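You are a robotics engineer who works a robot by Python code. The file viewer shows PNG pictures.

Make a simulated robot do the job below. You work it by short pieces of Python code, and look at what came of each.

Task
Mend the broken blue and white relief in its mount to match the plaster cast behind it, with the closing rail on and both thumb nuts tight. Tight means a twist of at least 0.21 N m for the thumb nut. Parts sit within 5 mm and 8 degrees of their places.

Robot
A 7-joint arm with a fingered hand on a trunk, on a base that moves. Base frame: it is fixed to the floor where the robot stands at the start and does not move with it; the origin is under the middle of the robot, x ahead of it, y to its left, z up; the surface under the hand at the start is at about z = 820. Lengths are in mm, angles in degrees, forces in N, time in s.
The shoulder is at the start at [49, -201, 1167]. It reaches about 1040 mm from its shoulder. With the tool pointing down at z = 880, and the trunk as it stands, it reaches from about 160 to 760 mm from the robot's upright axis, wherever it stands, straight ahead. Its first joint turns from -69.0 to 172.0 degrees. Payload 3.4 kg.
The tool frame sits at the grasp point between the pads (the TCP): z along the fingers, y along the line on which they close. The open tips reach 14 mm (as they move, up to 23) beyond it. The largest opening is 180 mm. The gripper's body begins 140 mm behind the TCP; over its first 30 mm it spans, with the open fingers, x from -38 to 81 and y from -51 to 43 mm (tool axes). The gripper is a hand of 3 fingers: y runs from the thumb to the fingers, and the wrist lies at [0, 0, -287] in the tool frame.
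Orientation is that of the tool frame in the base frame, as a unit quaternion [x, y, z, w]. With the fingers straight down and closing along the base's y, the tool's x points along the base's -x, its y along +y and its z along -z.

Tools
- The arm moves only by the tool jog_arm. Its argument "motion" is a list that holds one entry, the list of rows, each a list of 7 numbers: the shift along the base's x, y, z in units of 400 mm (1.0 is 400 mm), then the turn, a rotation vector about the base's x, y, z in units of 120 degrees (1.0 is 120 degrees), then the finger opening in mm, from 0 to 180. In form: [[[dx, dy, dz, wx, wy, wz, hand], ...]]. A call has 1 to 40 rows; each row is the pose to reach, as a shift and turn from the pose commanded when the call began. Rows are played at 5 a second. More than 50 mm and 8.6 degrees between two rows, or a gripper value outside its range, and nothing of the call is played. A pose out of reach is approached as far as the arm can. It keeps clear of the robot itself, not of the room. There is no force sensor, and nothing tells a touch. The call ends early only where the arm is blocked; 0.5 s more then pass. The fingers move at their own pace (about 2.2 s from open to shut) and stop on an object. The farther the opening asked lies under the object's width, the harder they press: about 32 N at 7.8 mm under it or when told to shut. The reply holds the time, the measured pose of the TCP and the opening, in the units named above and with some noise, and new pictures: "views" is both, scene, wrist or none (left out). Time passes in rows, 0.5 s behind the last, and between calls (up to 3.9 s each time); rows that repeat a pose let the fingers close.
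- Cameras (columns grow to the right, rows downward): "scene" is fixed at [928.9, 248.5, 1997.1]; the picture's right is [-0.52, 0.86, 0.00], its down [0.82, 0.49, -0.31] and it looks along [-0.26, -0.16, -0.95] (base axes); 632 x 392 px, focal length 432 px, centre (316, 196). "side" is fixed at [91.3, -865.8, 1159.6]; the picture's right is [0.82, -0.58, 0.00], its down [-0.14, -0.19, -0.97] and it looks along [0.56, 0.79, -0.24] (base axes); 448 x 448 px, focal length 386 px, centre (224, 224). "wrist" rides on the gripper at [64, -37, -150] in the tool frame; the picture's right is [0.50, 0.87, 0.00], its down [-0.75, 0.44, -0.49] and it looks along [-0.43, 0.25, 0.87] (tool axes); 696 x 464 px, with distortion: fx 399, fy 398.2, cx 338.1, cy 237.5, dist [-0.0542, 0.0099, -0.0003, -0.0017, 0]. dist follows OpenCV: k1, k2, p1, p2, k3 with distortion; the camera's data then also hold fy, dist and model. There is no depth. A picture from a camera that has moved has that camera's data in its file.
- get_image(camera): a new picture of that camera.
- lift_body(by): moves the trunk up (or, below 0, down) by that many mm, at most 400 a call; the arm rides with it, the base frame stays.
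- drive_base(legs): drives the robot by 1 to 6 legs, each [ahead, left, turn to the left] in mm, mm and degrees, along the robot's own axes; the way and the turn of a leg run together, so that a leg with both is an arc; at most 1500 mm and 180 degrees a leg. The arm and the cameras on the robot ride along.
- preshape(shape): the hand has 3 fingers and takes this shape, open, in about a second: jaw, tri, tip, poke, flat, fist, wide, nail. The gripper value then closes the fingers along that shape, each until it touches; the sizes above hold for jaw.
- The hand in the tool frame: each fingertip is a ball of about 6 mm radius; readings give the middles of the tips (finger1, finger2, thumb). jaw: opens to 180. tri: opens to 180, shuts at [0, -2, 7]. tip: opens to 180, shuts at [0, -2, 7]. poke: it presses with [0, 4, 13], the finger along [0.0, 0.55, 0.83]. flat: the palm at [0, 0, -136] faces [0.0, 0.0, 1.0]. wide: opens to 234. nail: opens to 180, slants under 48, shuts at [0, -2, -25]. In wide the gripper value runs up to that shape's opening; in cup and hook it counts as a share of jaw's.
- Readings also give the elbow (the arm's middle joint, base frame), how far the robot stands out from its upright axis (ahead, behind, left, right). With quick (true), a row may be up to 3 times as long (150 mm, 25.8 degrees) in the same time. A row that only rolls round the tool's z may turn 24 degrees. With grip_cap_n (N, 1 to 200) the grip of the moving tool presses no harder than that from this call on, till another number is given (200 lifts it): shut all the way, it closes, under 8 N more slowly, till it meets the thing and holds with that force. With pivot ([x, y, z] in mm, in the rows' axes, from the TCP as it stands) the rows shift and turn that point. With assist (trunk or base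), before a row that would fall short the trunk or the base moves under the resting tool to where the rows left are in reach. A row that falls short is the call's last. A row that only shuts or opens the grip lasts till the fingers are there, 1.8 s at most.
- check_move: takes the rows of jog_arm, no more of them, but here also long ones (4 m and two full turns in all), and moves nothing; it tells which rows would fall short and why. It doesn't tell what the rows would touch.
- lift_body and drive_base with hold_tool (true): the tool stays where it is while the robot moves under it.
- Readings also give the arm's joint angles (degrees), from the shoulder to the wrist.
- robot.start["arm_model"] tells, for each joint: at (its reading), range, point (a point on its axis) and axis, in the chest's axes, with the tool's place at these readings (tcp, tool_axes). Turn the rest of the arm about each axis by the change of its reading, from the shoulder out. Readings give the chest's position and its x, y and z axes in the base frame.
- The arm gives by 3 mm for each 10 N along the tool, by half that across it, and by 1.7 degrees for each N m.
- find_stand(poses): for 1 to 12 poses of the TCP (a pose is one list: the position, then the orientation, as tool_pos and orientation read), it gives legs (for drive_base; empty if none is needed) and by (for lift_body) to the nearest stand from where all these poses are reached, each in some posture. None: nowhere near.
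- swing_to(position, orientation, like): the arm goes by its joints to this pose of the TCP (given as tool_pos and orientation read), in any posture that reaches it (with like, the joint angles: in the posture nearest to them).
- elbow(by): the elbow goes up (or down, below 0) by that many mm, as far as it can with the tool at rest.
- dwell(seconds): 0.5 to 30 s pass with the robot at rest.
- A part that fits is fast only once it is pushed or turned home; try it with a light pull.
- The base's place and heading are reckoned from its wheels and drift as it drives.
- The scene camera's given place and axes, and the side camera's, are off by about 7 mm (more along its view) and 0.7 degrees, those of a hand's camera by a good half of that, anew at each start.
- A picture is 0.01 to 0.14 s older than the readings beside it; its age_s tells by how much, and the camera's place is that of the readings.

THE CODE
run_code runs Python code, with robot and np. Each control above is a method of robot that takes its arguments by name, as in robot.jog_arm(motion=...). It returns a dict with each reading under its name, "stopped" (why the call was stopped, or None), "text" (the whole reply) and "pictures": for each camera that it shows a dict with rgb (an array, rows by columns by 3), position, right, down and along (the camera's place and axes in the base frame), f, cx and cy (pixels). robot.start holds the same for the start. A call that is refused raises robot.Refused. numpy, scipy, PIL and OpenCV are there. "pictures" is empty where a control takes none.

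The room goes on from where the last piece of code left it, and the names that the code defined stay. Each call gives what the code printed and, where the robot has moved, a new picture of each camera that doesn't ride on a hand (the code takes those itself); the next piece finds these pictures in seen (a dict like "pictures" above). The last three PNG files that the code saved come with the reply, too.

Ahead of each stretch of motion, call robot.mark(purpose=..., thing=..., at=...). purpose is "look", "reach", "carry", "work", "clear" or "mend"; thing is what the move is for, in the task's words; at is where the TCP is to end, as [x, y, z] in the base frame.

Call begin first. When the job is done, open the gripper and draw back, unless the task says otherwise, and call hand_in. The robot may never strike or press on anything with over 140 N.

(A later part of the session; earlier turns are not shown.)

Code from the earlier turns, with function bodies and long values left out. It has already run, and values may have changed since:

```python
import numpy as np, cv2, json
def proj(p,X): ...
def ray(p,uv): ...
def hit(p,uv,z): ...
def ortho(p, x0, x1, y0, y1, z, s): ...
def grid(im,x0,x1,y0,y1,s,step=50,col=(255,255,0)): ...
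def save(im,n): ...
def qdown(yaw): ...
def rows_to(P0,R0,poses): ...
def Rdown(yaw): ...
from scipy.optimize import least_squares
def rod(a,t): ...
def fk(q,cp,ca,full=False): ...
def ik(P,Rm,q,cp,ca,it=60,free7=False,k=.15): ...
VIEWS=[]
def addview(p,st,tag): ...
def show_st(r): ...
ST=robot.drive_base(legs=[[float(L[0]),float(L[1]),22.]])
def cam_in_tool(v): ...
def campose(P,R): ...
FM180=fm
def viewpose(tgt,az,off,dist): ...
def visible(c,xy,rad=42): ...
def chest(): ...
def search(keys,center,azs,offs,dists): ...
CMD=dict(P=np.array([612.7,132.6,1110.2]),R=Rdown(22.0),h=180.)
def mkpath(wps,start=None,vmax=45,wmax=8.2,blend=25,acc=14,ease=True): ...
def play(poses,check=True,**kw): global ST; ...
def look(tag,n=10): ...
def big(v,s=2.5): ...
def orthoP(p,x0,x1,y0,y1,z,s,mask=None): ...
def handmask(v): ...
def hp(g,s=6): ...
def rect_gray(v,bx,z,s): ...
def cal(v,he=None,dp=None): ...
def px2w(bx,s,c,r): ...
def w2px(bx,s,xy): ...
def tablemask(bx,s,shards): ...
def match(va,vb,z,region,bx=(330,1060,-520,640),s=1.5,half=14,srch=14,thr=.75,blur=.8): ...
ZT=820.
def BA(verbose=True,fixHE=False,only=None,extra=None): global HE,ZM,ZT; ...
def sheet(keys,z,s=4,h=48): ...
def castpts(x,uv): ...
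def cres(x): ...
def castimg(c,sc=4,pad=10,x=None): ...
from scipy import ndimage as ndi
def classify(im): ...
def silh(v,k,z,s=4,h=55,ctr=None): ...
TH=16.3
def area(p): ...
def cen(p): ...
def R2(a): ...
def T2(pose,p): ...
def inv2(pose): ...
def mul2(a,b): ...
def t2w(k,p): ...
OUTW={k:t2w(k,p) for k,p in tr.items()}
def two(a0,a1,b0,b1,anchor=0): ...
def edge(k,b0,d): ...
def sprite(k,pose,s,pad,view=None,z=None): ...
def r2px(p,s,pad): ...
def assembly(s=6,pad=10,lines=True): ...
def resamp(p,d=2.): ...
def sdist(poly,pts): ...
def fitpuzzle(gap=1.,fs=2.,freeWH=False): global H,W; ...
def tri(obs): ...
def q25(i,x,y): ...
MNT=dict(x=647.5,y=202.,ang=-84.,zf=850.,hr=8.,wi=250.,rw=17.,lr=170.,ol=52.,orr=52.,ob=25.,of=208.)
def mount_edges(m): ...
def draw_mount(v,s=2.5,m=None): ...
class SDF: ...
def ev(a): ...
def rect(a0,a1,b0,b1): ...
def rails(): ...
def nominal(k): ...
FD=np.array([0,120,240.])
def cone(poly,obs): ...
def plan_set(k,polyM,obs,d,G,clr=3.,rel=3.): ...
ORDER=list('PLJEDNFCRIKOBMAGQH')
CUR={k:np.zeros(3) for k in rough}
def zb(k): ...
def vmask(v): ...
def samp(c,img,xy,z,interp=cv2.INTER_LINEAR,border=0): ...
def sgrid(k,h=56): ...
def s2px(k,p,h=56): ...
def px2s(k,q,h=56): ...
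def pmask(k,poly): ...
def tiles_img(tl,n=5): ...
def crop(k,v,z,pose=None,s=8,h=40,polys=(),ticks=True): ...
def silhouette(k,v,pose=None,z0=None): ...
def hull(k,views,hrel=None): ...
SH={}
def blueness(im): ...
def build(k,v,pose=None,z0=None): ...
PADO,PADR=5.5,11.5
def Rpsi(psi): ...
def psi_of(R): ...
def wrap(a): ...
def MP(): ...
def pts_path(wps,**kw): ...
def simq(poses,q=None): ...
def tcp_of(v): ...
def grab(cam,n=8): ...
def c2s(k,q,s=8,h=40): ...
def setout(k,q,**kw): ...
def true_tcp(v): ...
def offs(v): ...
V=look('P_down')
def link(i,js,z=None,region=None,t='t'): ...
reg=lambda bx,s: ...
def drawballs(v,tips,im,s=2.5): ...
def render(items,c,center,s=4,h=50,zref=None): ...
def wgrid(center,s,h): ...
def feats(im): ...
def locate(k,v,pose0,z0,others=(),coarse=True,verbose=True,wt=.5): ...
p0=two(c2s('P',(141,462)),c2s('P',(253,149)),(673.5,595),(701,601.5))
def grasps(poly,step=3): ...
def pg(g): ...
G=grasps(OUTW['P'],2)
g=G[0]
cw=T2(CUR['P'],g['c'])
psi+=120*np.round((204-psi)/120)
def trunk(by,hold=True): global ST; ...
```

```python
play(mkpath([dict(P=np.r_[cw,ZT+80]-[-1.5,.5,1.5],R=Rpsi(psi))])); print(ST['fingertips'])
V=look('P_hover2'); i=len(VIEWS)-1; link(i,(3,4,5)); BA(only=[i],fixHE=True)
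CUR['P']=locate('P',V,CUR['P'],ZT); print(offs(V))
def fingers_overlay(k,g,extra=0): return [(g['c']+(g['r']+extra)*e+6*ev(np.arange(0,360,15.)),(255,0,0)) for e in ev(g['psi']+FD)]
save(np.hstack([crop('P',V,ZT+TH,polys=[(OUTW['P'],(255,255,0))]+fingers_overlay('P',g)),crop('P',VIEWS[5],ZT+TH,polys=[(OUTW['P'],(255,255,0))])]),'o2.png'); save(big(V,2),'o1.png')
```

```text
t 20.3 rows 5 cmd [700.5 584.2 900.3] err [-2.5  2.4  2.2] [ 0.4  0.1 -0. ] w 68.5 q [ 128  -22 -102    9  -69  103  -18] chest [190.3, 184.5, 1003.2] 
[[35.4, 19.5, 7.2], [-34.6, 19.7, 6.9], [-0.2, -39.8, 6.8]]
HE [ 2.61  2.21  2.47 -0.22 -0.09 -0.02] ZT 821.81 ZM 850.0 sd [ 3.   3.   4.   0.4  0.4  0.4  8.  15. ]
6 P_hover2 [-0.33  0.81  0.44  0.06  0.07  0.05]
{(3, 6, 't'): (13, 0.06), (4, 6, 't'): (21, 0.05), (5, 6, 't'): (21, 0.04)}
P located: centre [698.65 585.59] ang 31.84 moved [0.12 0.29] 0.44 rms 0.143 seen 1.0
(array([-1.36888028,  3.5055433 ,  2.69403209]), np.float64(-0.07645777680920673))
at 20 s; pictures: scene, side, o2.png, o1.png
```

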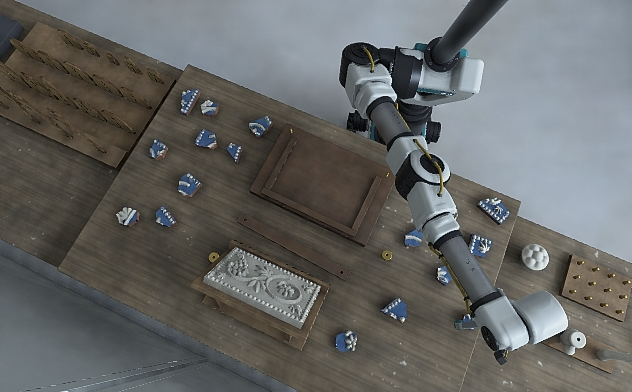

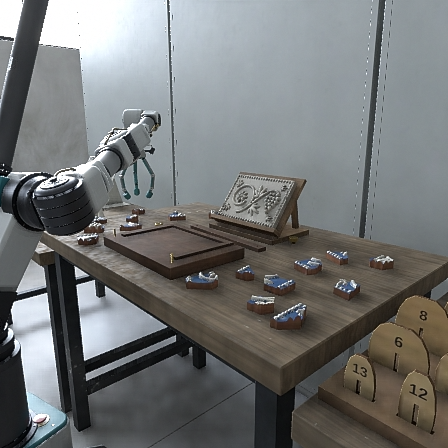

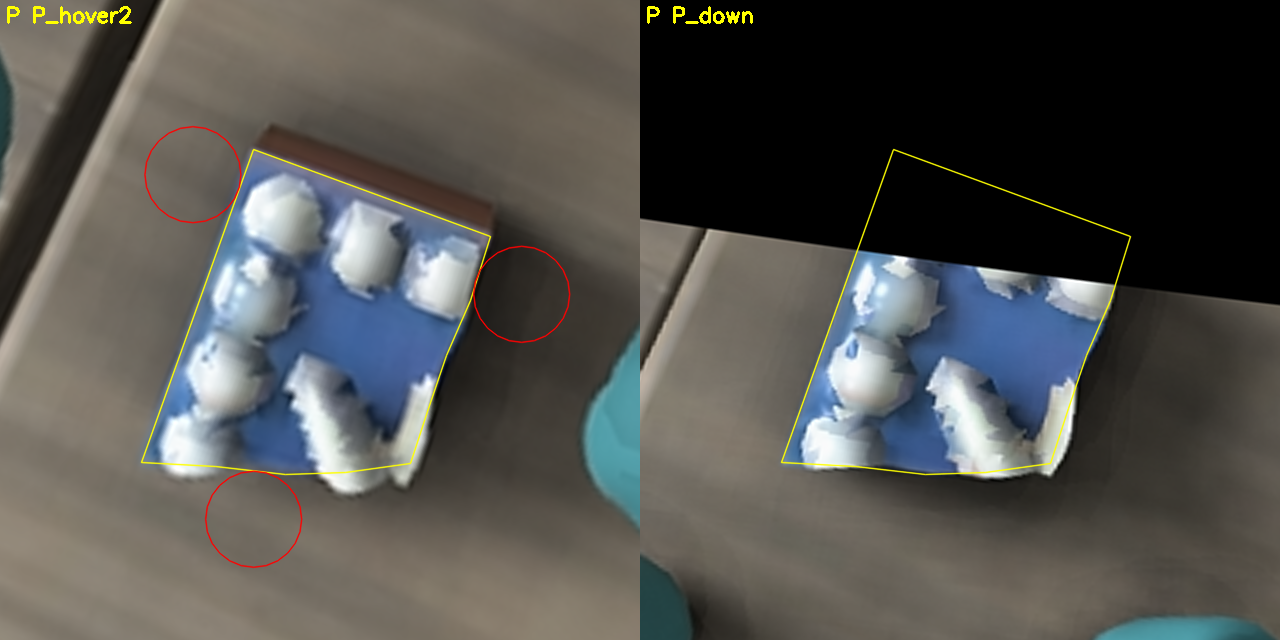

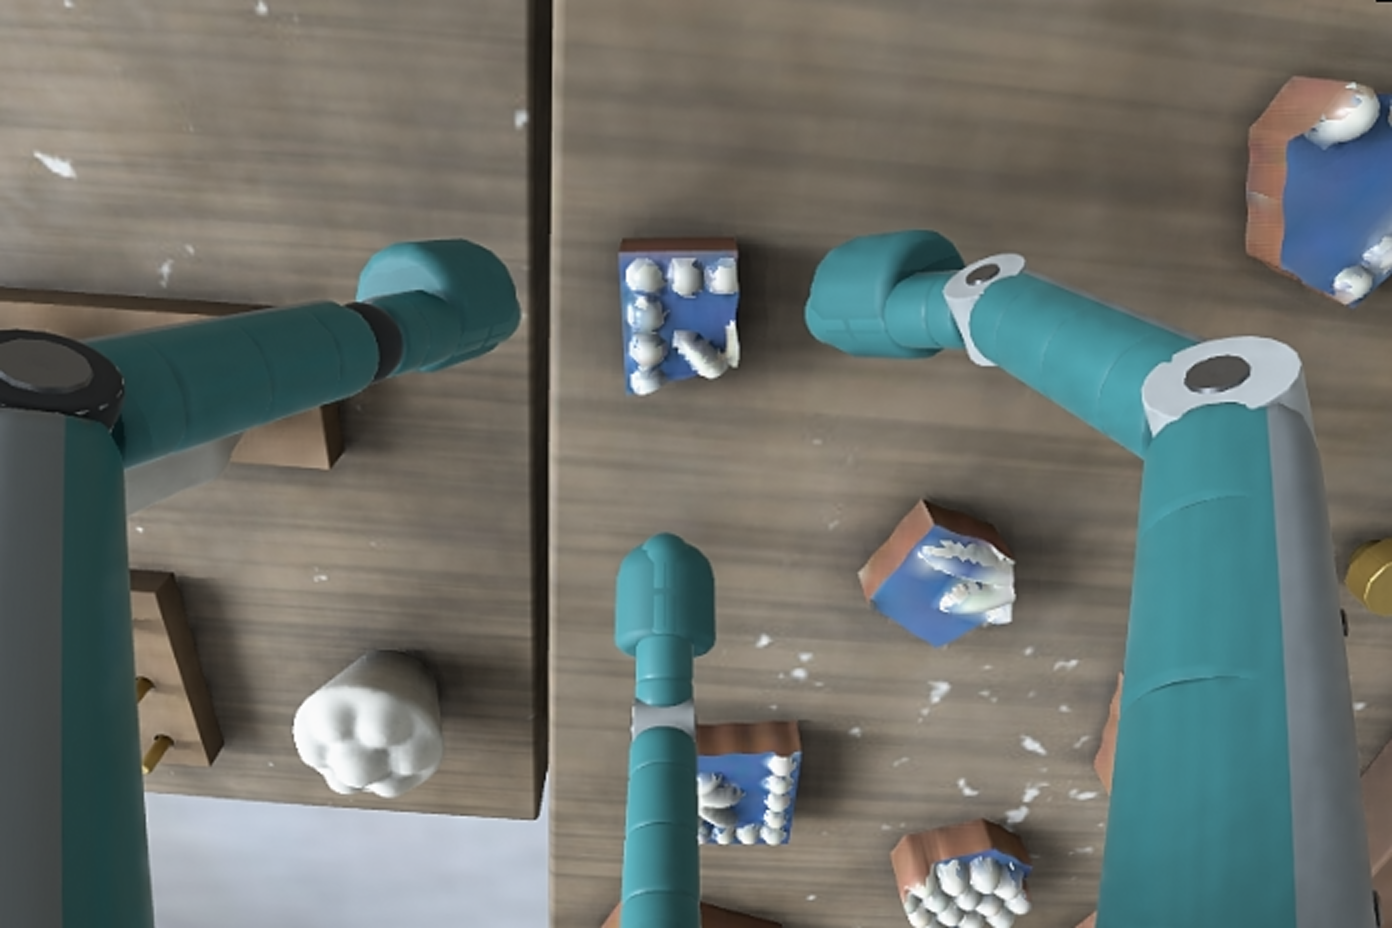

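```python
o,op=offs(V); cw=T2(CUR['P'],g['c']+[-1,-.3]); psi=g['psi']+CUR['P'][2]+120
Pg=np.r_[cw,ZT+16.5]-o
play(mkpath([dict(P=Pg+[0,0,40],R=Rpsi(psi-op),v=14),dict(P=Pg,v=9)],blend=10)); print(ST['fingertips'],ST['width'])
V=look('P_down2'); i=len(VIEWS)-1; link(i,(5,6)); BA(only=[i],fixHE=True); print(offs(V),true_tcp(V)[0],cw)
locate('P',V,CUR['P'],ZT); save(big(V,2),'o1.png')
```

```text
t 23.2 rows 7 cmd [699.8 580.7 835.6] err [-2.8  0.6  0.2] [ 0.2  0.1 -0.1] w 68.5 q [ 125  -14 -102   28  -70   95   -9] chest [190.5, 184.3, 1003.2] 
[[35.4, 19.5, 7.2], [-34.6, 19.7, 6.9], [-0.2, -39.8, 6.8]] 68.5
HE [ 2.61  2.21  2.47 -0.22 -0.09 -0.02] ZT 821.81 ZM 850.0 sd [ 3.   3.   4.   0.4  0.4  0.4  8.  15. ]
7 P_down2 [ 0.47  1.17 -0.17  0.05  0.06  0.02]
{(5, 7, 't'): (15, 0.1), (6, 7, 't'): (16, 0.06)}
(array([-2.12424489,  2.04028919,  1.76468657]), np.float64(-0.07617252713305334)) [697.64177097 582.73042943 837.38345435] [698.39713557 584.19568353]
P located: centre [698.81 585.51] ang 31.82 moved [ 0.16 -0.09] -0.01 rms 0.14 seen 1.0
at 23 s; pictures: scene, side, o1.png
```

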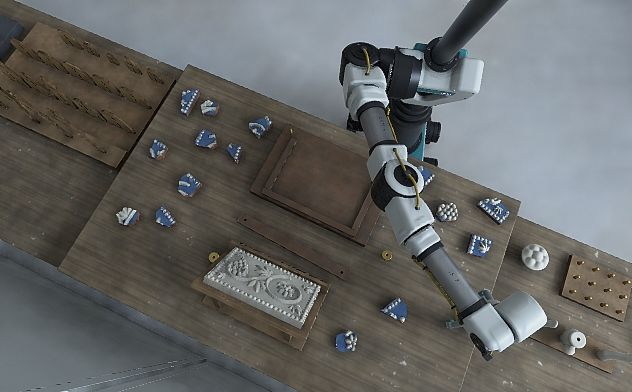

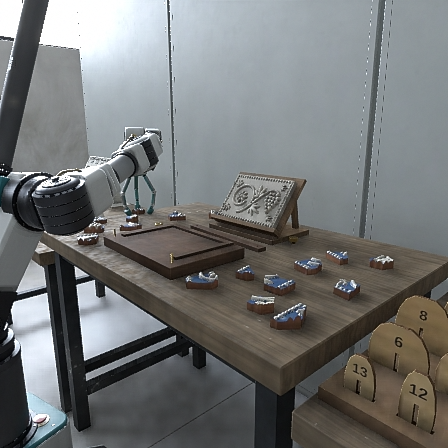

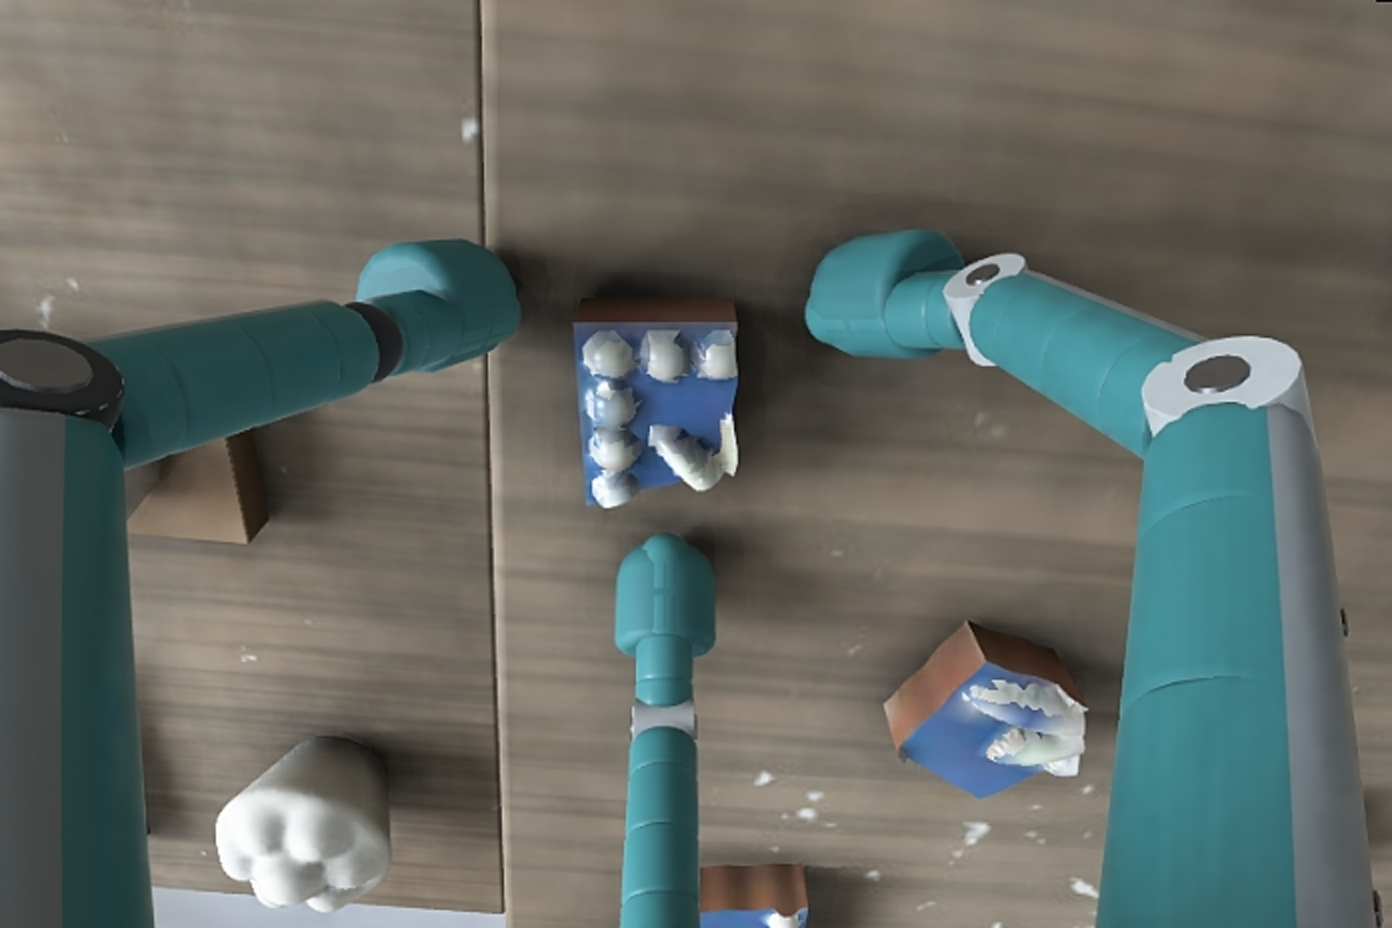

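```python
play([(CMD['P']+[.6,1.2,.5],CMD['R'],54.),(CMD['P']+[.6,1.2,.5],CMD['R'],28.)],grip_cap_n=7); print(ST['fingertips'],ST['width'])
V=look('P_grip'); print(V['nfr']); i=len(VIEWS)-1; link(i,(6,7)); BA(only=[i],fixHE=True); print(offs(V),true_tcp(V)[0],cw)
pp=locate('P',V,CUR['P'],ZT); save(big(V,2),'o1.png')
print(robot.check_move(motion=[[[0,0,0,0,0,0,CMD['h']]]])['text'])
```

```text
t 24.4 rows 2 cmd [700.4 581.9 836.1] err [-2.7  0.2  1.3] [0.2 0.1 0. ] w 37.2 q [ 125  -14 -102   27  -70   96   -9] chest [190.6, 184.3, 1003.2] 
[[18.7, 12.2, 6.3], [-19.4, 11.4, 6.5], [0.3, -23.1, 6.5]] 37.2
(10, 11)
HE [ 2.61  2.21  2.47 -0.22 -0.09 -0.02] ZT 821.81 ZM 850.0 sd [ 3.   3.   4.   0.4  0.4  0.4  8.  15. ]
8 P_grip [-0.07  0.87 -0.15 -0.01  0.16  0.16]
{(6, 8, 't'): (15, 0.09), (7, 8, 't'): (10, 0.07)}
(array([-2.61285014,  2.00430854,  1.9069307 ]), np.float64(-0.007825859061313167)) [697.75316572 583.89444878 838.02569848] [698.39713557 584.19568353]
P located: centre [698.12 585.38] ang 29.93 moved [-0.53 -0.21] -1.91 rms 0.139 seen 0.78
every row is in reach
fingertips at the last pose, as now bent (base frame): [[712.0, 565.0, 832.0], [676.0, 578.0, 832.0], [705.0, 605.0, 832.0]]
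at 24 s; pictures: scene, side, o1.png
```

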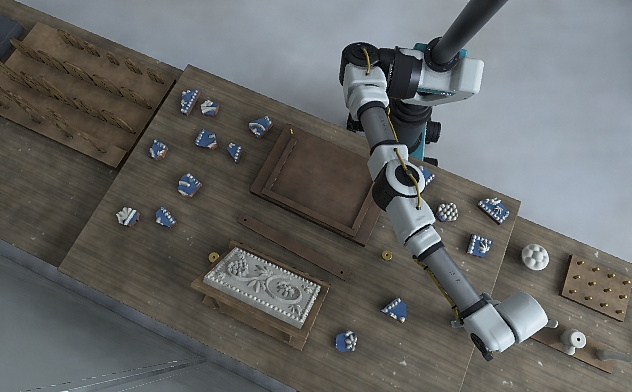

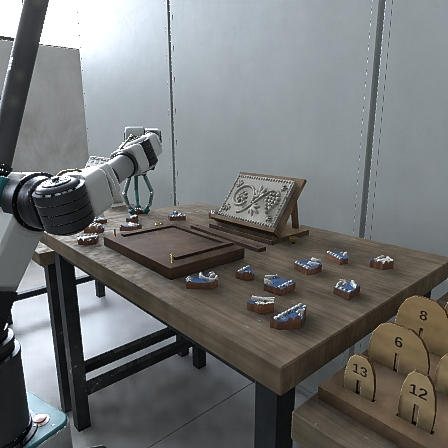

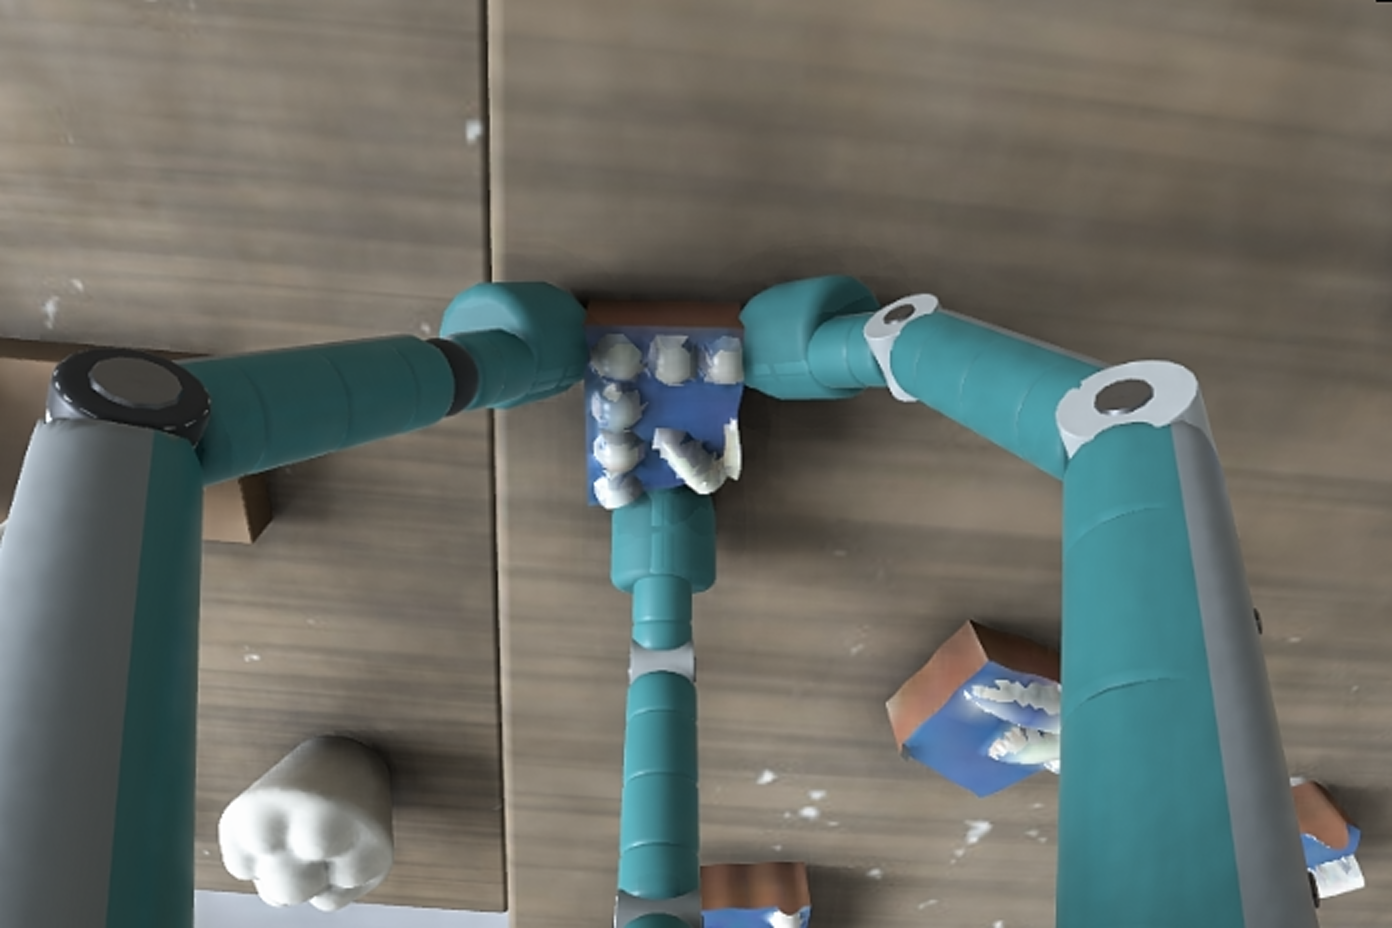

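```python
def tcp2(v): P,R=true_tcp(v); return np.array([P[0],P[1],psi_of(R)])
IH=mul2(inv2(tcp2(V)),pp); IHZ=true_tcp(V)[0][2]-ZT; print(IH,IHZ)
PLACED={}   # shard frame -> mount frame
def obstacles(skip=()): return SDF(rails()+[T2(p,OUTW[j]) for j,p in PLACED.items() if j not in skip],(-80,330,-290,60),.25)
def retreat(k,tgt,IH,r,d,obs,clr=3.,rel=4.):
    t2=mul2(tgt,inv2(IH)); S=resamp(T2(tgt,OUTW[k]),1.); f=t2[:2]+(r+rel+PADO)*ev(t2[2]+FD)
    for t in np.arange(5,100,.5):
        sh=-t*ev(d)
        if obs(S+sh).min()>=clr and obs(f+sh).min()>=PADR+clr: return t
    return 999
obs=obstacles(); tgt=nominal('P')
for d in(115,125,135,145): print(d,retreat('P',tgt,IH,23,d,obs))
d=135; t=retreat('P',tgt,IH,23,d,obs)
setM=np.r_[tgt[:2]-t*ev(d),tgt[2]]; tw=mul2(mul2(MP(),setM),inv2(IH)); print(tw,wrap(tw[2]-psi_of(CMD['R'])))
ZM=MNT['zf']
robot.mark(purpose='carry',thing='relief shard for the far left corner',at=[tw[0],tw[1],ZM+IHZ])
play(mkpath([dict(P=CMD['P']+[-6,-6,88],v=25,b=45),dict(P=[tw[0]+2,tw[1]-1.5,ZM+IHZ+45],R=Rpsi(tw[2]),v=40)])); print(ST['fingertips'])
V=look('P_over'); save(draw_mount(V),'o1.png')
```

```text
[428.61196122 730.80065865 198.02579852] 16.21289860438469
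115 58.5
125 43.0
135 35.0
145 30.5
[ 606.83843357  154.49451785 -532.74148893] -4.656783435702039
t 28.4 rows 17 cmd [608.8 153.  911.2] err [-2.7  2.2 -0.2] [ 0.   0.2 -0.2] w 37.1 q [135  55 -92 113 -68 102  15] chest [184.5, 177.8, 1015.1] 
[[20.1, 11.0, 5.8], [-18.1, 10.9, 6.6], [0.3, -23.1, 6.5]]
at 28 s; pictures: scene, side, o1.png
```

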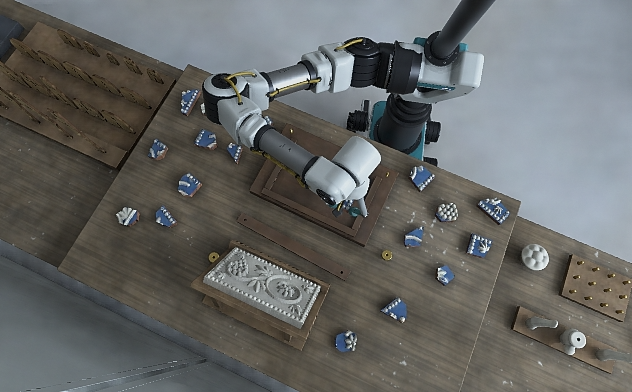

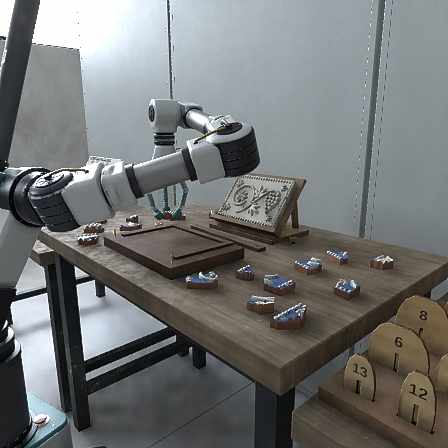

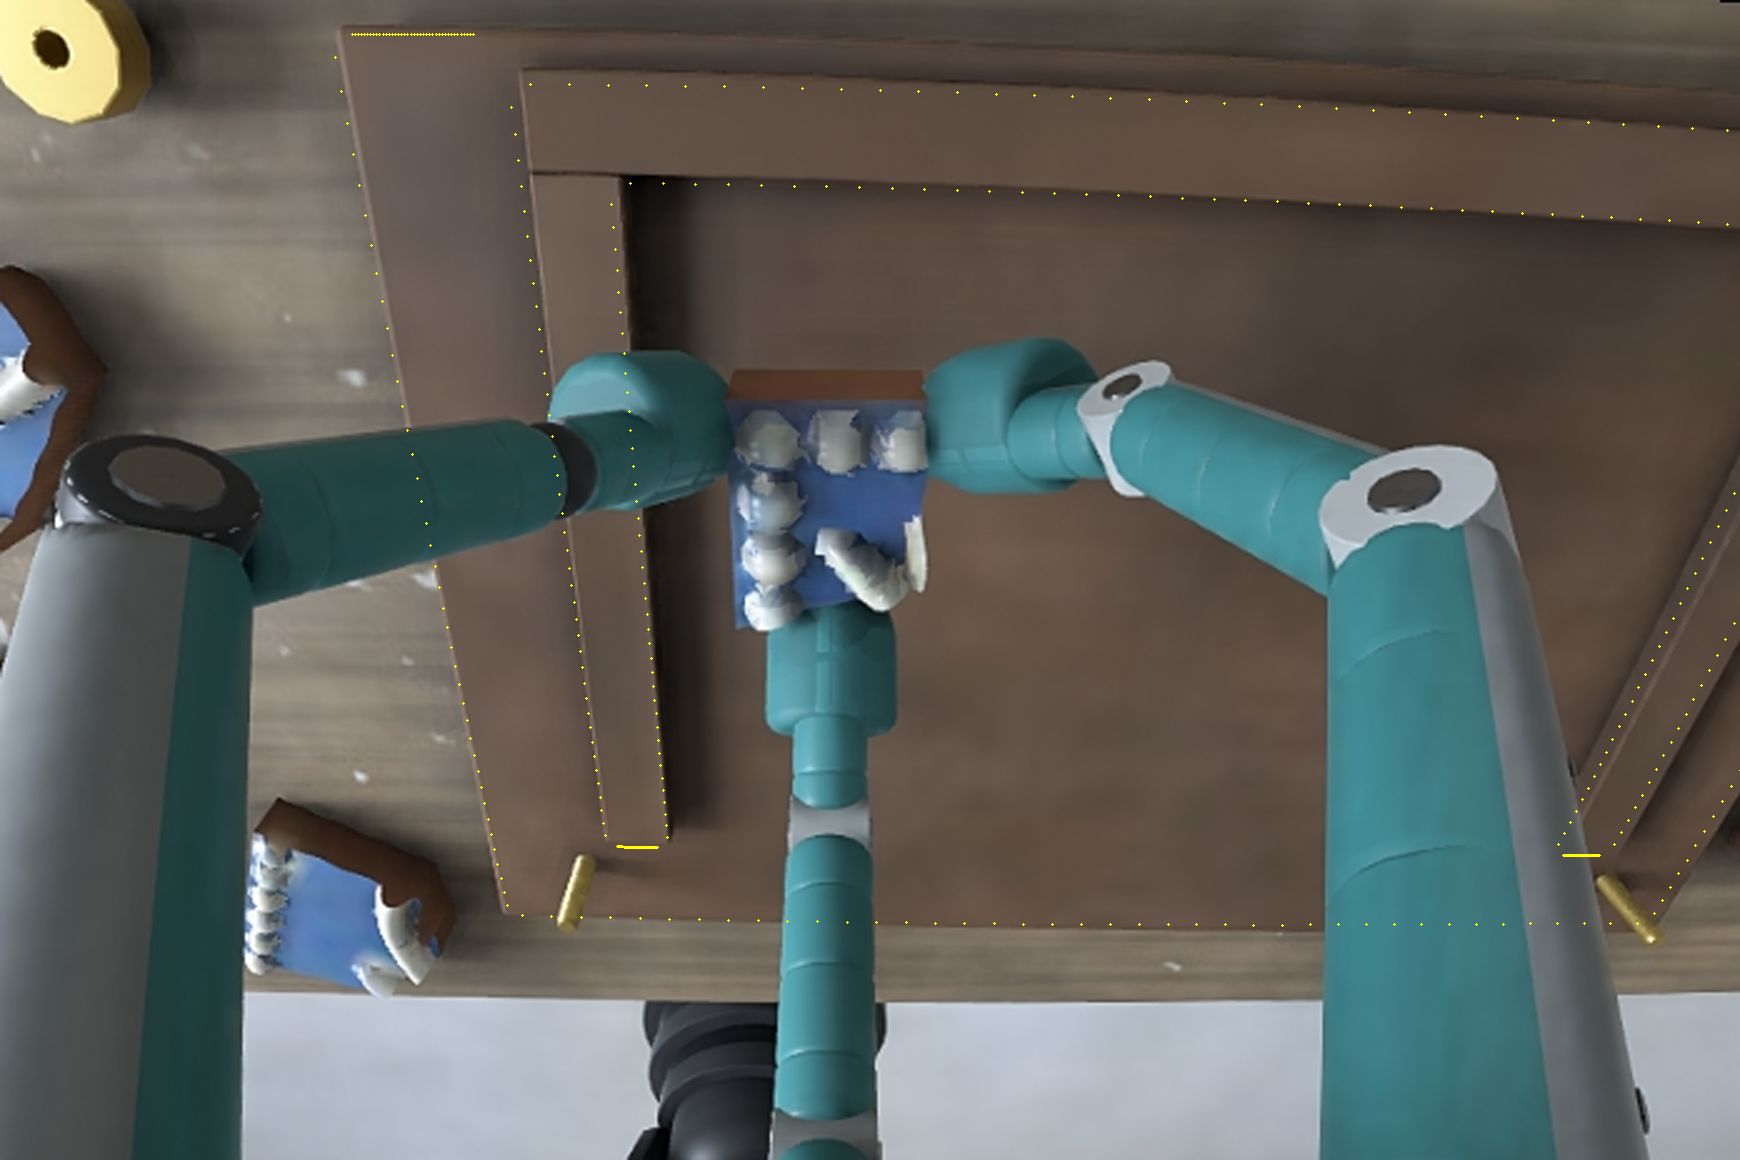

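```python
from scipy.spatial import ConvexHull
def handmask(v):
    rgb=v['rgb']; r_,g_,b_=[cv2.GaussianBlur(rgb[...,i],(0,0),1) for i in range(3)]
    teal=((g_-r_)>0.2*g_)&(np.abs(b_-g_)<0.17*g_+3)&(g_>12)
    m=cv2.morphologyEx(teal.astype(np.uint8),cv2.MORPH_OPEN,np.ones((4,4)))
    n,lab,stt,_=cv2.connectedComponentsWithStats(m); m=np.isin(lab,[i for i in range(1,n) if stt[i,4]>400]).astype(np.uint8)
    if v['st']['width']>175: m|=FM180
    else:
        # grey knuckles and links at both sides
        for side in (slice(0,200),slice(480,696)):
            ys,xs=np.nonzero(m[195:,side])
            if len(xs):
                for y in range(195,464):
                    x=np.nonzero(m[y,side])[0]
                    if len(x):
                        if side.start==0: m[y,:x.max()+1]=1
                        else: m[y,480+x.min():min(696,480+x.min()+int(75+(y-195)*.22))]=1
        m[160:215,:110]=1; m[165:225,525:645]=1
        m=cv2.morphologyEx(m,cv2.MORPH_CLOSE,cv2.getStructuringElement(cv2.MORPH_ELLIPSE,(27,27)))
    return cv2.dilate(m,np.ones((5,5)))
for v in VIEWS: v.pop('mask',None)
MNT.update(x=648.6,y=201.,ang=-84.4,rw=18.,wi=249.5,lr=170.,of=210.)
def held_mask(v,k,pose,z0):
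    o=T2(pose,OUTW[k]); pts=np.vstack([np.c_[o,np.full(len(o),z)] for z in(z0,z0+TH+8)]); m=np.zeros((464,696),np.uint8)
    cv2.fillConvexPoly(m,cv2.convexHull(proj(cal(v),pts).astype(np.int32)),1); return cv2.dilate(m,np.ones((7,7)))
def edge_obs(v,m,srch=3.,occl=None,keys=None):
    c=cal(v); g=v['rgb'].astype(np.float32); mask=vmask(v) if occl is None else (vmask(v)|occl); out=[]
    for name,e in mount_edges(m).items():
        if keys and name not in keys: continue
        L=np.linalg.norm(e[1]-e[0]); n=max(1,int(L/10))
        for i in range(n):
            f=(i+np.linspace(0,1,12))/n; X=e[0]+f[:,None]*(e[1]-e[0]); d=X-c['position']
            if (d@c['along']<.6*np.linalg.norm(d,axis=1)).any(): continue
            u=proj(c,X)
            if (u<7).any() or (u[:,0]>688).any() or (u[:,1]>456).any(): continue
            t=u[-1]-u[0]; t/=np.linalg.norm(t); nn=np.array([-t[1],t[0]]); ss=np.arange(-srch-1,srch+1.01,.25)
            S=(u[:,None]+ss[None,:,None]*nn).astype(np.float32)
            if cv2.remap(mask,S[...,0],S[...,1],cv2.INTER_NEAREST).any(): continue
            pr=cv2.remap(g,S[...,0],S[...,1],cv2.INTER_CUBIC).mean(0); gr=np.linalg.norm(pr[6:]-pr[:-6],axis=1); s2=ss[3:-3]
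            # where the wall under this edge is visible, its foot is a second edge: prefer the one near the top edge
            j=np.argmax(gr*np.exp(-.5*(s2/(srch*.8))**2))
            while 0<j<len(gr)-1 and max(gr[j-1],gr[j+1])>gr[j]: j+=1 if gr[j+1]>gr[j-1] else -1
            if j in(0,len(gr)-1) or gr[j]<9: continue
            off=s2[j]+.25*.5*(gr[j-1]-gr[j+1])/(gr[j-1]-2*gr[j]+gr[j+1])
            fm_=f.mean(); out.append((name,fm_,proj(c,e[0]+fm_*(e[1]-e[0]))+off*nn,nn))
    return out
MK=['x','y','ang','zf','hr','wi','rw','lr','ol','orr','ob','of']
def fit_mount(idx,srch=3.,occl={},keys=MK):
    O={i:edge_obs(VIEWS[i],MNT,srch,occl.get(i)) for i in idx}; d0={i:VIEWS[i].get('dp',np.zeros(6)).copy() for i in idx}; m0=np.array([MNT[k] for k in keys]); nk=len(keys)
    def res(x,det=False):
        m=dict(MNT); m.update(zip(keys,x[:nk])); E=mount_edges(m); out=[];D={}
        for n,i in enumerate(idx):
            dd=x[nk+6*n:nk+6*n+6]; c=cal(VIEWS[i],dp=d0[i]+dd)
            if O[i]:
                X=np.array([E[a][0]+f*(E[a][1]-E[a][0]) for a,f,_,_ in O[i]]); e=((proj(c,X)-[o[2] for o in O[i]])*[o[3] for o in O[i]]).sum(1); D[i]=e
                e=e/.6; out.append(np.sign(e)*np.sqrt(2*np.log1p(e*e/2)))
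            out.append(dd/np.array(VIEWS[i].get('sig2',[.6,.6,.5,.08,.08,.08])))
        out.append((x[:nk]-m0)/3)
        return D if det else np.concatenate(out)
    s=least_squares(res,np.r_[m0,np.zeros(6*len(idx))]); MNT.update(zip(keys,map(float,s.x[:nk])))
    D=res(s.x,True); print({k:round(v,2) for k,v in MNT.items()})
    for n,i in enumerate(idx): print(i,len(O[i]),np.median(np.abs(D[i])).round(2) if i in D else None,s.x[nk+6*n:nk+6*n+6].round(2))
    return s.x[nk:].reshape(-1,6)
i=len(VIEWS)-1
Ph_=mul2(tcp2(V),IH); z0=true_tcp(V)[0][2]-IHZ
OCC={i:held_mask(V,'P',Ph_,z0)}
link(i,(1,2,3)); BA()
for sr in(3.5,2.5,2): dd=fit_mount([0,1,2,3,i],sr,OCC)
im=draw_mount(V); im[cv2.resize(vmask(V),None,fx=2.5,fy=2.5)>0]//=2; save(im,'o1.png')
pp=locate('P',V,Ph_,z0); print(mul2(inv2(tcp2(V)),pp),IH)
```

```text
HE [ 2.49  2.13  2.95 -0.26 -0.09 -0.1 ] ZT 821.53 ZM 850.0 sd [ 0.53  0.65  1.16  0.05  0.06  0.09  1.13 15.  ]
0 start [-1.31  0.24 -0.17 -0.01  0.04 -0.36]
1 afterdrive [-0.01  0.14  0.15  0.04  0.11  0.04]
2 left1 [ 0.3  -0.53 -0.37 -0.05 -0.09  0.01]
3 left2 [-0.21 -0.42  0.03  0.04 -0.04 -0.06]
4 P_hover [ 0.25 -0.71 -0.53 -0.01  0.04 -0.06]
5 P_down [-0.18 -0.03  0.04 -0.01 -0.01 -0.07]
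6 P_hover2 [-0.31  0.31  0.38  0.04  0.02  0.  ]
7 P_down2 [ 0.45  0.73 -0.17  0.04  0.01 -0.01]
8 P_grip [-0.04  0.4  -0.12 -0.01  0.11  0.12]
9 P_over [-0.24  0.11  0.77  0.07  0.04  0.03]
{(1, 2, 't'): (68, 0.15), (1, 3, 't'): (36, 0.24), (2, 3, 't'): (18, 0.07), (0, 1, 't'): (28, 0.17), (1, 4, 't'): (40, 0.21), (2, 4, 't'): (44, 0.08), (3, 4, 't'): (38, 0.15), (2, 5, 't'): (26, 0.09), (3, 5, 't'): (17, 0.13), (4, 5, 't'): (28, 0.1), (3, 6, 't'): (13, 0.06), (4, 6, 't'): (21, 0.04), (5, 6, 't'): (21, 0.05), (5, 7, 't'): (15, 0.1), (6, 7, 't'): (16, 0.06), (6, 8, 't'): (15, 0.09), (7, 8, 't'): (10, 0.06), (1, 9, 't'): (14, 0.15), (2, 9, 't'): (4, 0.12), (3, 9, 't'): (3, 0.24)}
{'x': 648.76, 'y': 200.39, 'ang': -84.78, 'zf': 851.4, 'hr': 8.16, 'wi': 251.26, 'rw': 17.46, 'lr': 170.1, 'ol': 52.26, 'orr': 52.93, 'ob': 23.96, 'of': 209.92}
0 167 0.1 [ 0.25 -0.14 -0.13  0.01  0.02  0.03]
1 104 0.14 [ 0.04 -0.06 -0.01  0.02 -0.03 -0.02]
2 16 0.09 [-0.02  0.11  0.09 -0.01 -0.02 -0.02]
3 8 0.07 [-0.03  0.02 -0.    0.    0.   -0.  ]
9 111 0.1 [-0.24  0.1   0.01 -0.01  0.02 -0.03]
{'x': 648.77, 'y': 200.44, 'ang': -84.79, 'zf': 851.46, 'hr': 7.97, 'wi': 251.25, 'rw': 17.49, 'lr': 170.19, 'ol': 52.26, 'orr': 53.13, 'ob': 23.93, 'of': 209.9}
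0 166 0.11 [ 0.27 -0.18 -0.16  0.01  0.03  0.03]
1 103 0.15 [ 0.03 -0.03  0.03  0.02 -0.02 -0.02]
2 15 0.03 [-0.01  0.11  0.01  0.   -0.01 -0.01]
3 8 0.08 [-0.08  0.03  0.    0.    0.   -0.  ]
9 120 0.11 [-0.21  0.07  0.12  0.03  0.   -0.04]
{'x': 648.77, 'y': 200.44, 'ang': -84.79, 'zf': 851.46, 'hr': 7.97, 'wi': 251.24, 'rw': 17.48, 'lr': 170.2, 'ol': 52.26, 'orr': 53.13, 'ob': 23.93, 'of': 209.9}
0 165 0.11 [ 0.27 -0.18 -0.16  0.01  0.03  0.03]
1 103 0.15 [ 0.03 -0.03  0.03  0.02 -0.02 -0.02]
2 15 0.03 [-0.02  0.11  0.01  0.   -0.01 -0.01]
3 8 0.08 [-0.07  0.03  0.    0.    0.   -0.  ]
9 120 0.11 [-0.21  0.07  0.12  0.03  0.   -0.04]
P located: centre [608.27 155.95] ang 26.24 moved [0.56 0.56] 1.13 rms 0.114 seen 0.81
[413.56468606 738.59819268 199.13072906] [428.61196122 730.80065865 198.02579852]
at 28 s; pictures: o1.png
```

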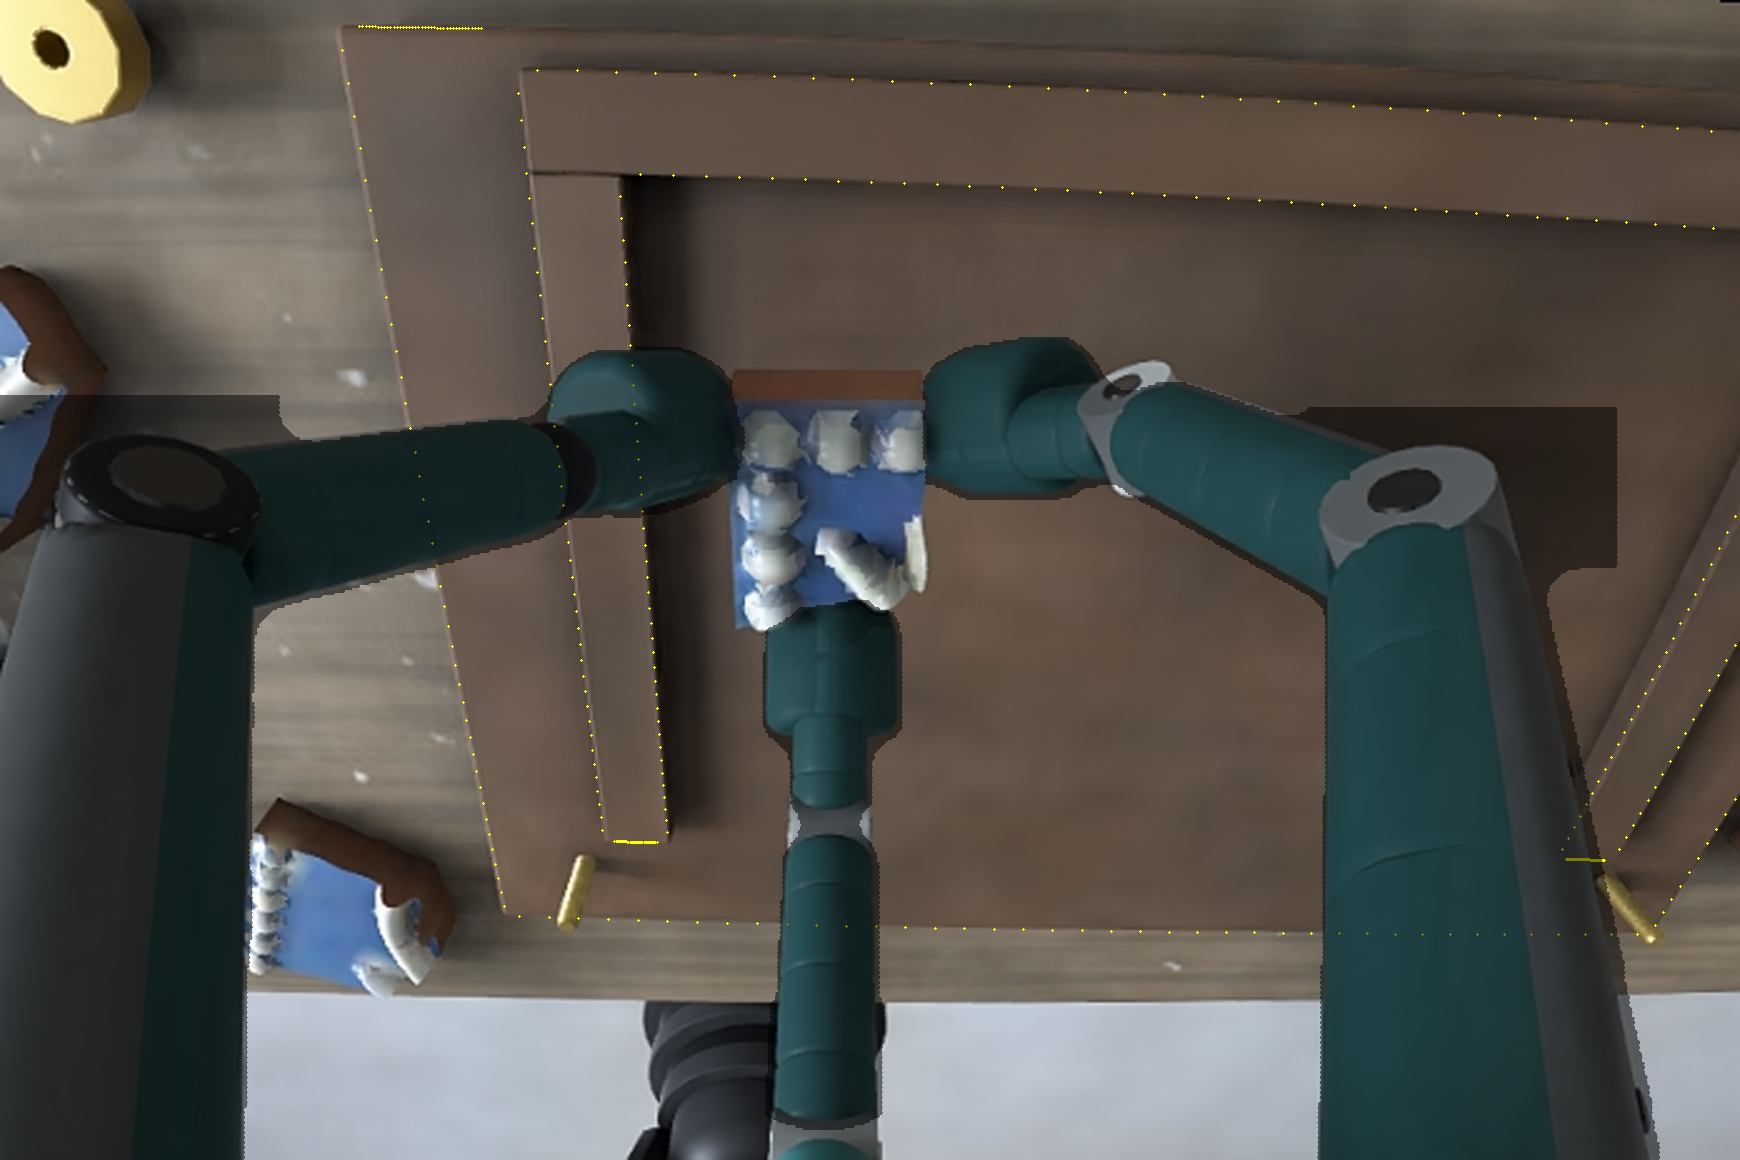

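```python
ZM=MNT['zf']; MNT['wi']=250.8; MNT['x']+=0; IH=mul2(inv2(tcp2(V)),pp); IHZ=true_tcp(VIEWS[8])[0][2]-ZT
def plan_push(k,pose,d,obs,final,pad=None,rps=(12,15,18,21,24),dchi=range(-40,41,4),chi_pref=None,clr=2.):
    """pose: shard->mount now. returns candidates: hand centre (mount frame) at contact, heading chi, radius"""
    po,pr=(PADO,PADR) if pad is None else pad
    poly=T2(pose,OUTW[k]); c0=cen(poly); sd=SDF([poly],(c0[0]-110,c0[0]+110,c0[1]-110,c0[1]+110)); e=ev(d); l=ev(d+90); ts=np.arange(-95,20,.25); out=[]; M=mul2(final,inv2(pose))
    lams=np.arange(-22,22.1,.5)
    for rp in rps:
        for dc in dchi:
            chi=d+dc; f=(rp+po)*ev(chi+np.array([60,-60,180.]))
            D=sd(c0+lams[:,None,None,None]*l+f[None,:2,None]+ts[None,None,:,None]*e); hitm=D<pr; okk=hitm.any(2).all(1); tt=ts[hitm.argmax(2)]; df=tt[:,0]-tt[:,1]
            for i in range(len(lams)-1):
                if not(okk[i] and okk[i+1]) or (df[i]*df[i+1]>0) or (df[i]==0 and df[i+1]==0 and i%4) or abs(df[i]-df[i+1])>2.5: continue
                j=i if abs(df[i])<=abs(df[i+1]) else i+1; hc=c0+lams[j]*l+tt[j].mean()*e; fc=hc+f[:2]; n=sd.n(fc,1.5); cp=fc-pr*n
                w=(cp[1]-cp[0]); w/=np.linalg.norm(w); worst=0; lat=(cp-c0)@l
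                if lat[0]<5 or lat[1]>-5: continue
                for sh in(-3,3):
                    a=(sh-lat[1])/(lat[0]-lat[1]); lam=np.linspace(-1,1,81)[:,None]; f1=a*e+lam*w; f2=(1-a)*e-lam*w
                    an=np.maximum(np.arccos(np.clip((f1@-n[0])/np.linalg.norm(f1,axis=1),-1,1)),np.arccos(np.clip((f2@-n[1])/np.linalg.norm(f2,axis=1),-1,1))); worst=max(worst,np.degrees(an.min()))
                inc=np.degrees(np.arccos(np.clip(-n@e,-1,1))).max()
                bend=max(np.degrees(np.arccos(np.clip(sd.n(q+3*np.array([-m[1],m[0]]),1.)@sd.n(q-3*np.array([-m[1],m[0]]),1.),-1,1))) for q,m in zip(fc,n))
                allf=hc+(rp+PADO)*ev(chi+np.array([60,-60,180.])); fin=T2(M,allf)
                cl=min(obs(allf+s*(fin-allf)).min() for s in np.linspace(0,1,8)); cl=min(cl,obs(allf-8*e).min())-PADR
                cost=worst+.25*inc+.25*bend-1.2*min(lat[0],-lat[1],13)+(0 if chi_pref is None else .12*abs((chi-chi_pref+60)%120-60))+8*max(0,clr+1.5-cl)
                out.append(dict(hc=hc,chi=chi,rp=rp,worst=worst,inc=inc,bend=bend,lat=lat,cl=cl,cost=cost))
    return sorted(out,key=lambda a:a['cost'])
def snug(k,target,obs,gap=.3,pull=None,wn=.15):
    """pose near target that keeps gap to obstacles"""
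    c0=cen(OUTW[k]); S=resamp(OUTW[k],1.); ct=T2(target,c0)
    def ps(x): return np.r_[ct+x[:2]-R2(target[2]+x[2])@c0,target[2]+x[2]]
    def res(y):
        x=y-10; dd=obs(T2(ps(x),S))-gap; r=np.where(dd<0,dd,0)
        at=np.zeros(len(S)) if pull is None else np.where(dd>0,.35*np.sqrt(np.minimum(dd,pull)**2/(1+np.minimum(dd,pull)**2)),0)
        return np.r_[r,at,wn*x[:2],wn*.6*x[2]]
    s=least_squares(res,np.full(3,10.),diff_step=.01); return ps(s.x-10)
k='P'; obs=obstacles()
tgt=two(OUTW['P'][0],OUTW['P'][1],(.4,-.4),(.4,-40)); print(T2(tgt,OUTW['P']).round(1))
d=137; t=retreat('P',tgt,IH,23,d,obs,rel=5); setM=np.r_[tgt[:2]-t*ev(d),tgt[2]]; t2M=mul2(setM,inv2(IH)); tw=mul2(MP(),t2M); print(t,tw)
C=plan_push('P',setM,d,obs,tgt,chi_pref=t2M[2]+180)
for c_ in C[:5]: print(pg(c_))
C2=plan_push('P',setM,d,obs,tgt,pad=(0,6),chi_pref=t2M[2]+180)
for c_ in C2[:5]: print(pg(c_))
```

```text
[[  0.4  -0.4]
 [  0.4 -42. ]
 [  9.3 -39.3]
 [ 17.9 -37.3]
 [ 24.8 -34.5]
 [ 32.1 -30.7]
 [ 31.9 -23.5]
 [ 31.8 -16.5]
 [ 32.3  -9. ]
 [ 32.   -0.7]]
36.5 [ 607.59768659  152.6359435  -534.23101146]
{'hc': [68.1, -63.3], 'chi': 145, 'rp': 18, 'worst': 9.0, 'inc': 39.6, 'bend': 12.300000190734863, 'lat': [12.1, -14.7], 'cl': 3.5, 'cost': 14.2}
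{'hc': [66.1, -65.6], 'chi': 141, 'rp': 18, 'worst': 13.0, 'inc': 44.1, 'bend': 1.7999999523162842, 'lat': [14.1, -12.0], 'cl': 6.0, 'cost': 16.1}
{'hc': [65.8, -65.2], 'chi': 141, 'rp': 21, 'worst': 8.3, 'inc': 40.3, 'bend': 5.199999809265137, 'lat': [16.8, -15.0], 'cl': 2.700000047683716, 'cost': 16.9}
{'hc': [69.5, -61.8], 'chi': 149, 'rp': 15, 'worst': 10.6, 'inc': 39.7, 'bend': 6.400000095367432, 'lat': [8.9, -13.4], 'cl': 4.900000095367432, 'cost': 18.4}
{'hc': [69.5, -61.8], 'chi': 149, 'rp': 15, 'worst': 10.6, 'inc': 39.7, 'bend': 6.400000095367432, 'lat': [8.9, -13.4], 'cl': 4.900000095367432, 'cost': 18.4}
{'hc': [63.3, -60.2], 'chi': 145, 'rp': 15, 'worst': 14.1, 'inc': 45.0, 'bend': 2.799999952316284, 'lat': [8.8, -10.1], 'cl': 3.4000000953674316, 'cost': 23.1}
{'hc': [64.2, -59.0], 'chi': 149, 'rp': 12, 'worst': 11.9, 'inc': 43.0, 'bend': 4.599999904632568, 'lat': [5.2, -8.8], 'cl': 5.099999904632568, 'cost': 24.5}
{'hc': [64.2, -59.0], 'chi': 149, 'rp': 12, 'worst': 11.9, 'inc': 43.0, 'bend': 4.599999904632568, 'lat': [5.2, -8.8], 'cl': 5.099999904632568, 'cost': 24.5}
{'hc': [63.5, -60.3], 'chi': 145, 'rp': 12, 'worst': 15.7, 'inc': 43.0, 'bend': 7.0, 'lat': [6.2, -7.9], 'cl': 6.5, 'cost': 27.3}
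{'hc': [62.1, -61.8], 'chi': 141, 'rp': 15, 'worst': 19.3, 'inc': 43.0, 'bend': 7.699999809265137, 'lat': [10.4, -8.8], 'cl': 4.800000190734863, 'cost': 27.5}
at 28 s; pictures: none, as the robot has not moved
```

```python
def m2w(p): return T2(MP(),p)
def near_psi(psi,ref,step=120): return psi+step*np.round((ref-psi)/step)
o,op=offs(V); print(o,op)
Pd=np.r_[tw[:2],ZM+IHZ-.3]-o; Rd=Rpsi(tw[2]-op)
pu=dict(C[0]); pu.update(chi=143,rp=17,hc=np.array([67,-64.3]))
path=mkpath([dict(P=Pd+[0,0,18],R=Rd,v=16),dict(P=Pd,v=7)],blend=6)
path+=[(Pd,Rd,CMD['h']),(Pd,Rd,49.)]
play(path)
psi_p=near_psi(pu['chi']+180+MNT['ang'],psi_of(Rd)); Pp=np.r_[m2w(pu['hc']-7*ev(d)),ZM+16+38]-o
robot.mark(purpose='reach',thing='the set-down shard, to slide it into the far left corner',at=[Pp[0],Pp[1],ZM+16])
play(mkpath([dict(P=Pd+[0,0,38],v=16,b=9),dict(P=Pp,R=Rpsi(psi_p-op),h=22.)])); print(ST['fingertips'])
V=look('P_set'); save(draw_mount(V),'o1.png')
```

```text
[-1.85380957  1.05123689  0.92682085] -0.1474799260624593
t 31.7 rows 7 cmd [609.5 151.6 866.8] err [-3.1  2.4  1.1] [ 0.1 -0.1 -0. ] w 48.0 q [131  56 -93 116 -72  98  17] chest [184.4, 178.0, 1015.1] 
t 34.6 rows 12 cmd [588.4 121.3 904.5] err [-3.5  1.7  2. ] [ 0.3 -0.1 -0.1] w 20.9 q [129  60 -84 118 -69 105 -34] chest [183.1, 175.4, 1018.0] 
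[[15.8, 8.9, 7.5], [-15.2, 8.2, 7.1], [-0.3, -17.0, 6.9]]
at 35 s; pictures: scene, side, o1.png
```

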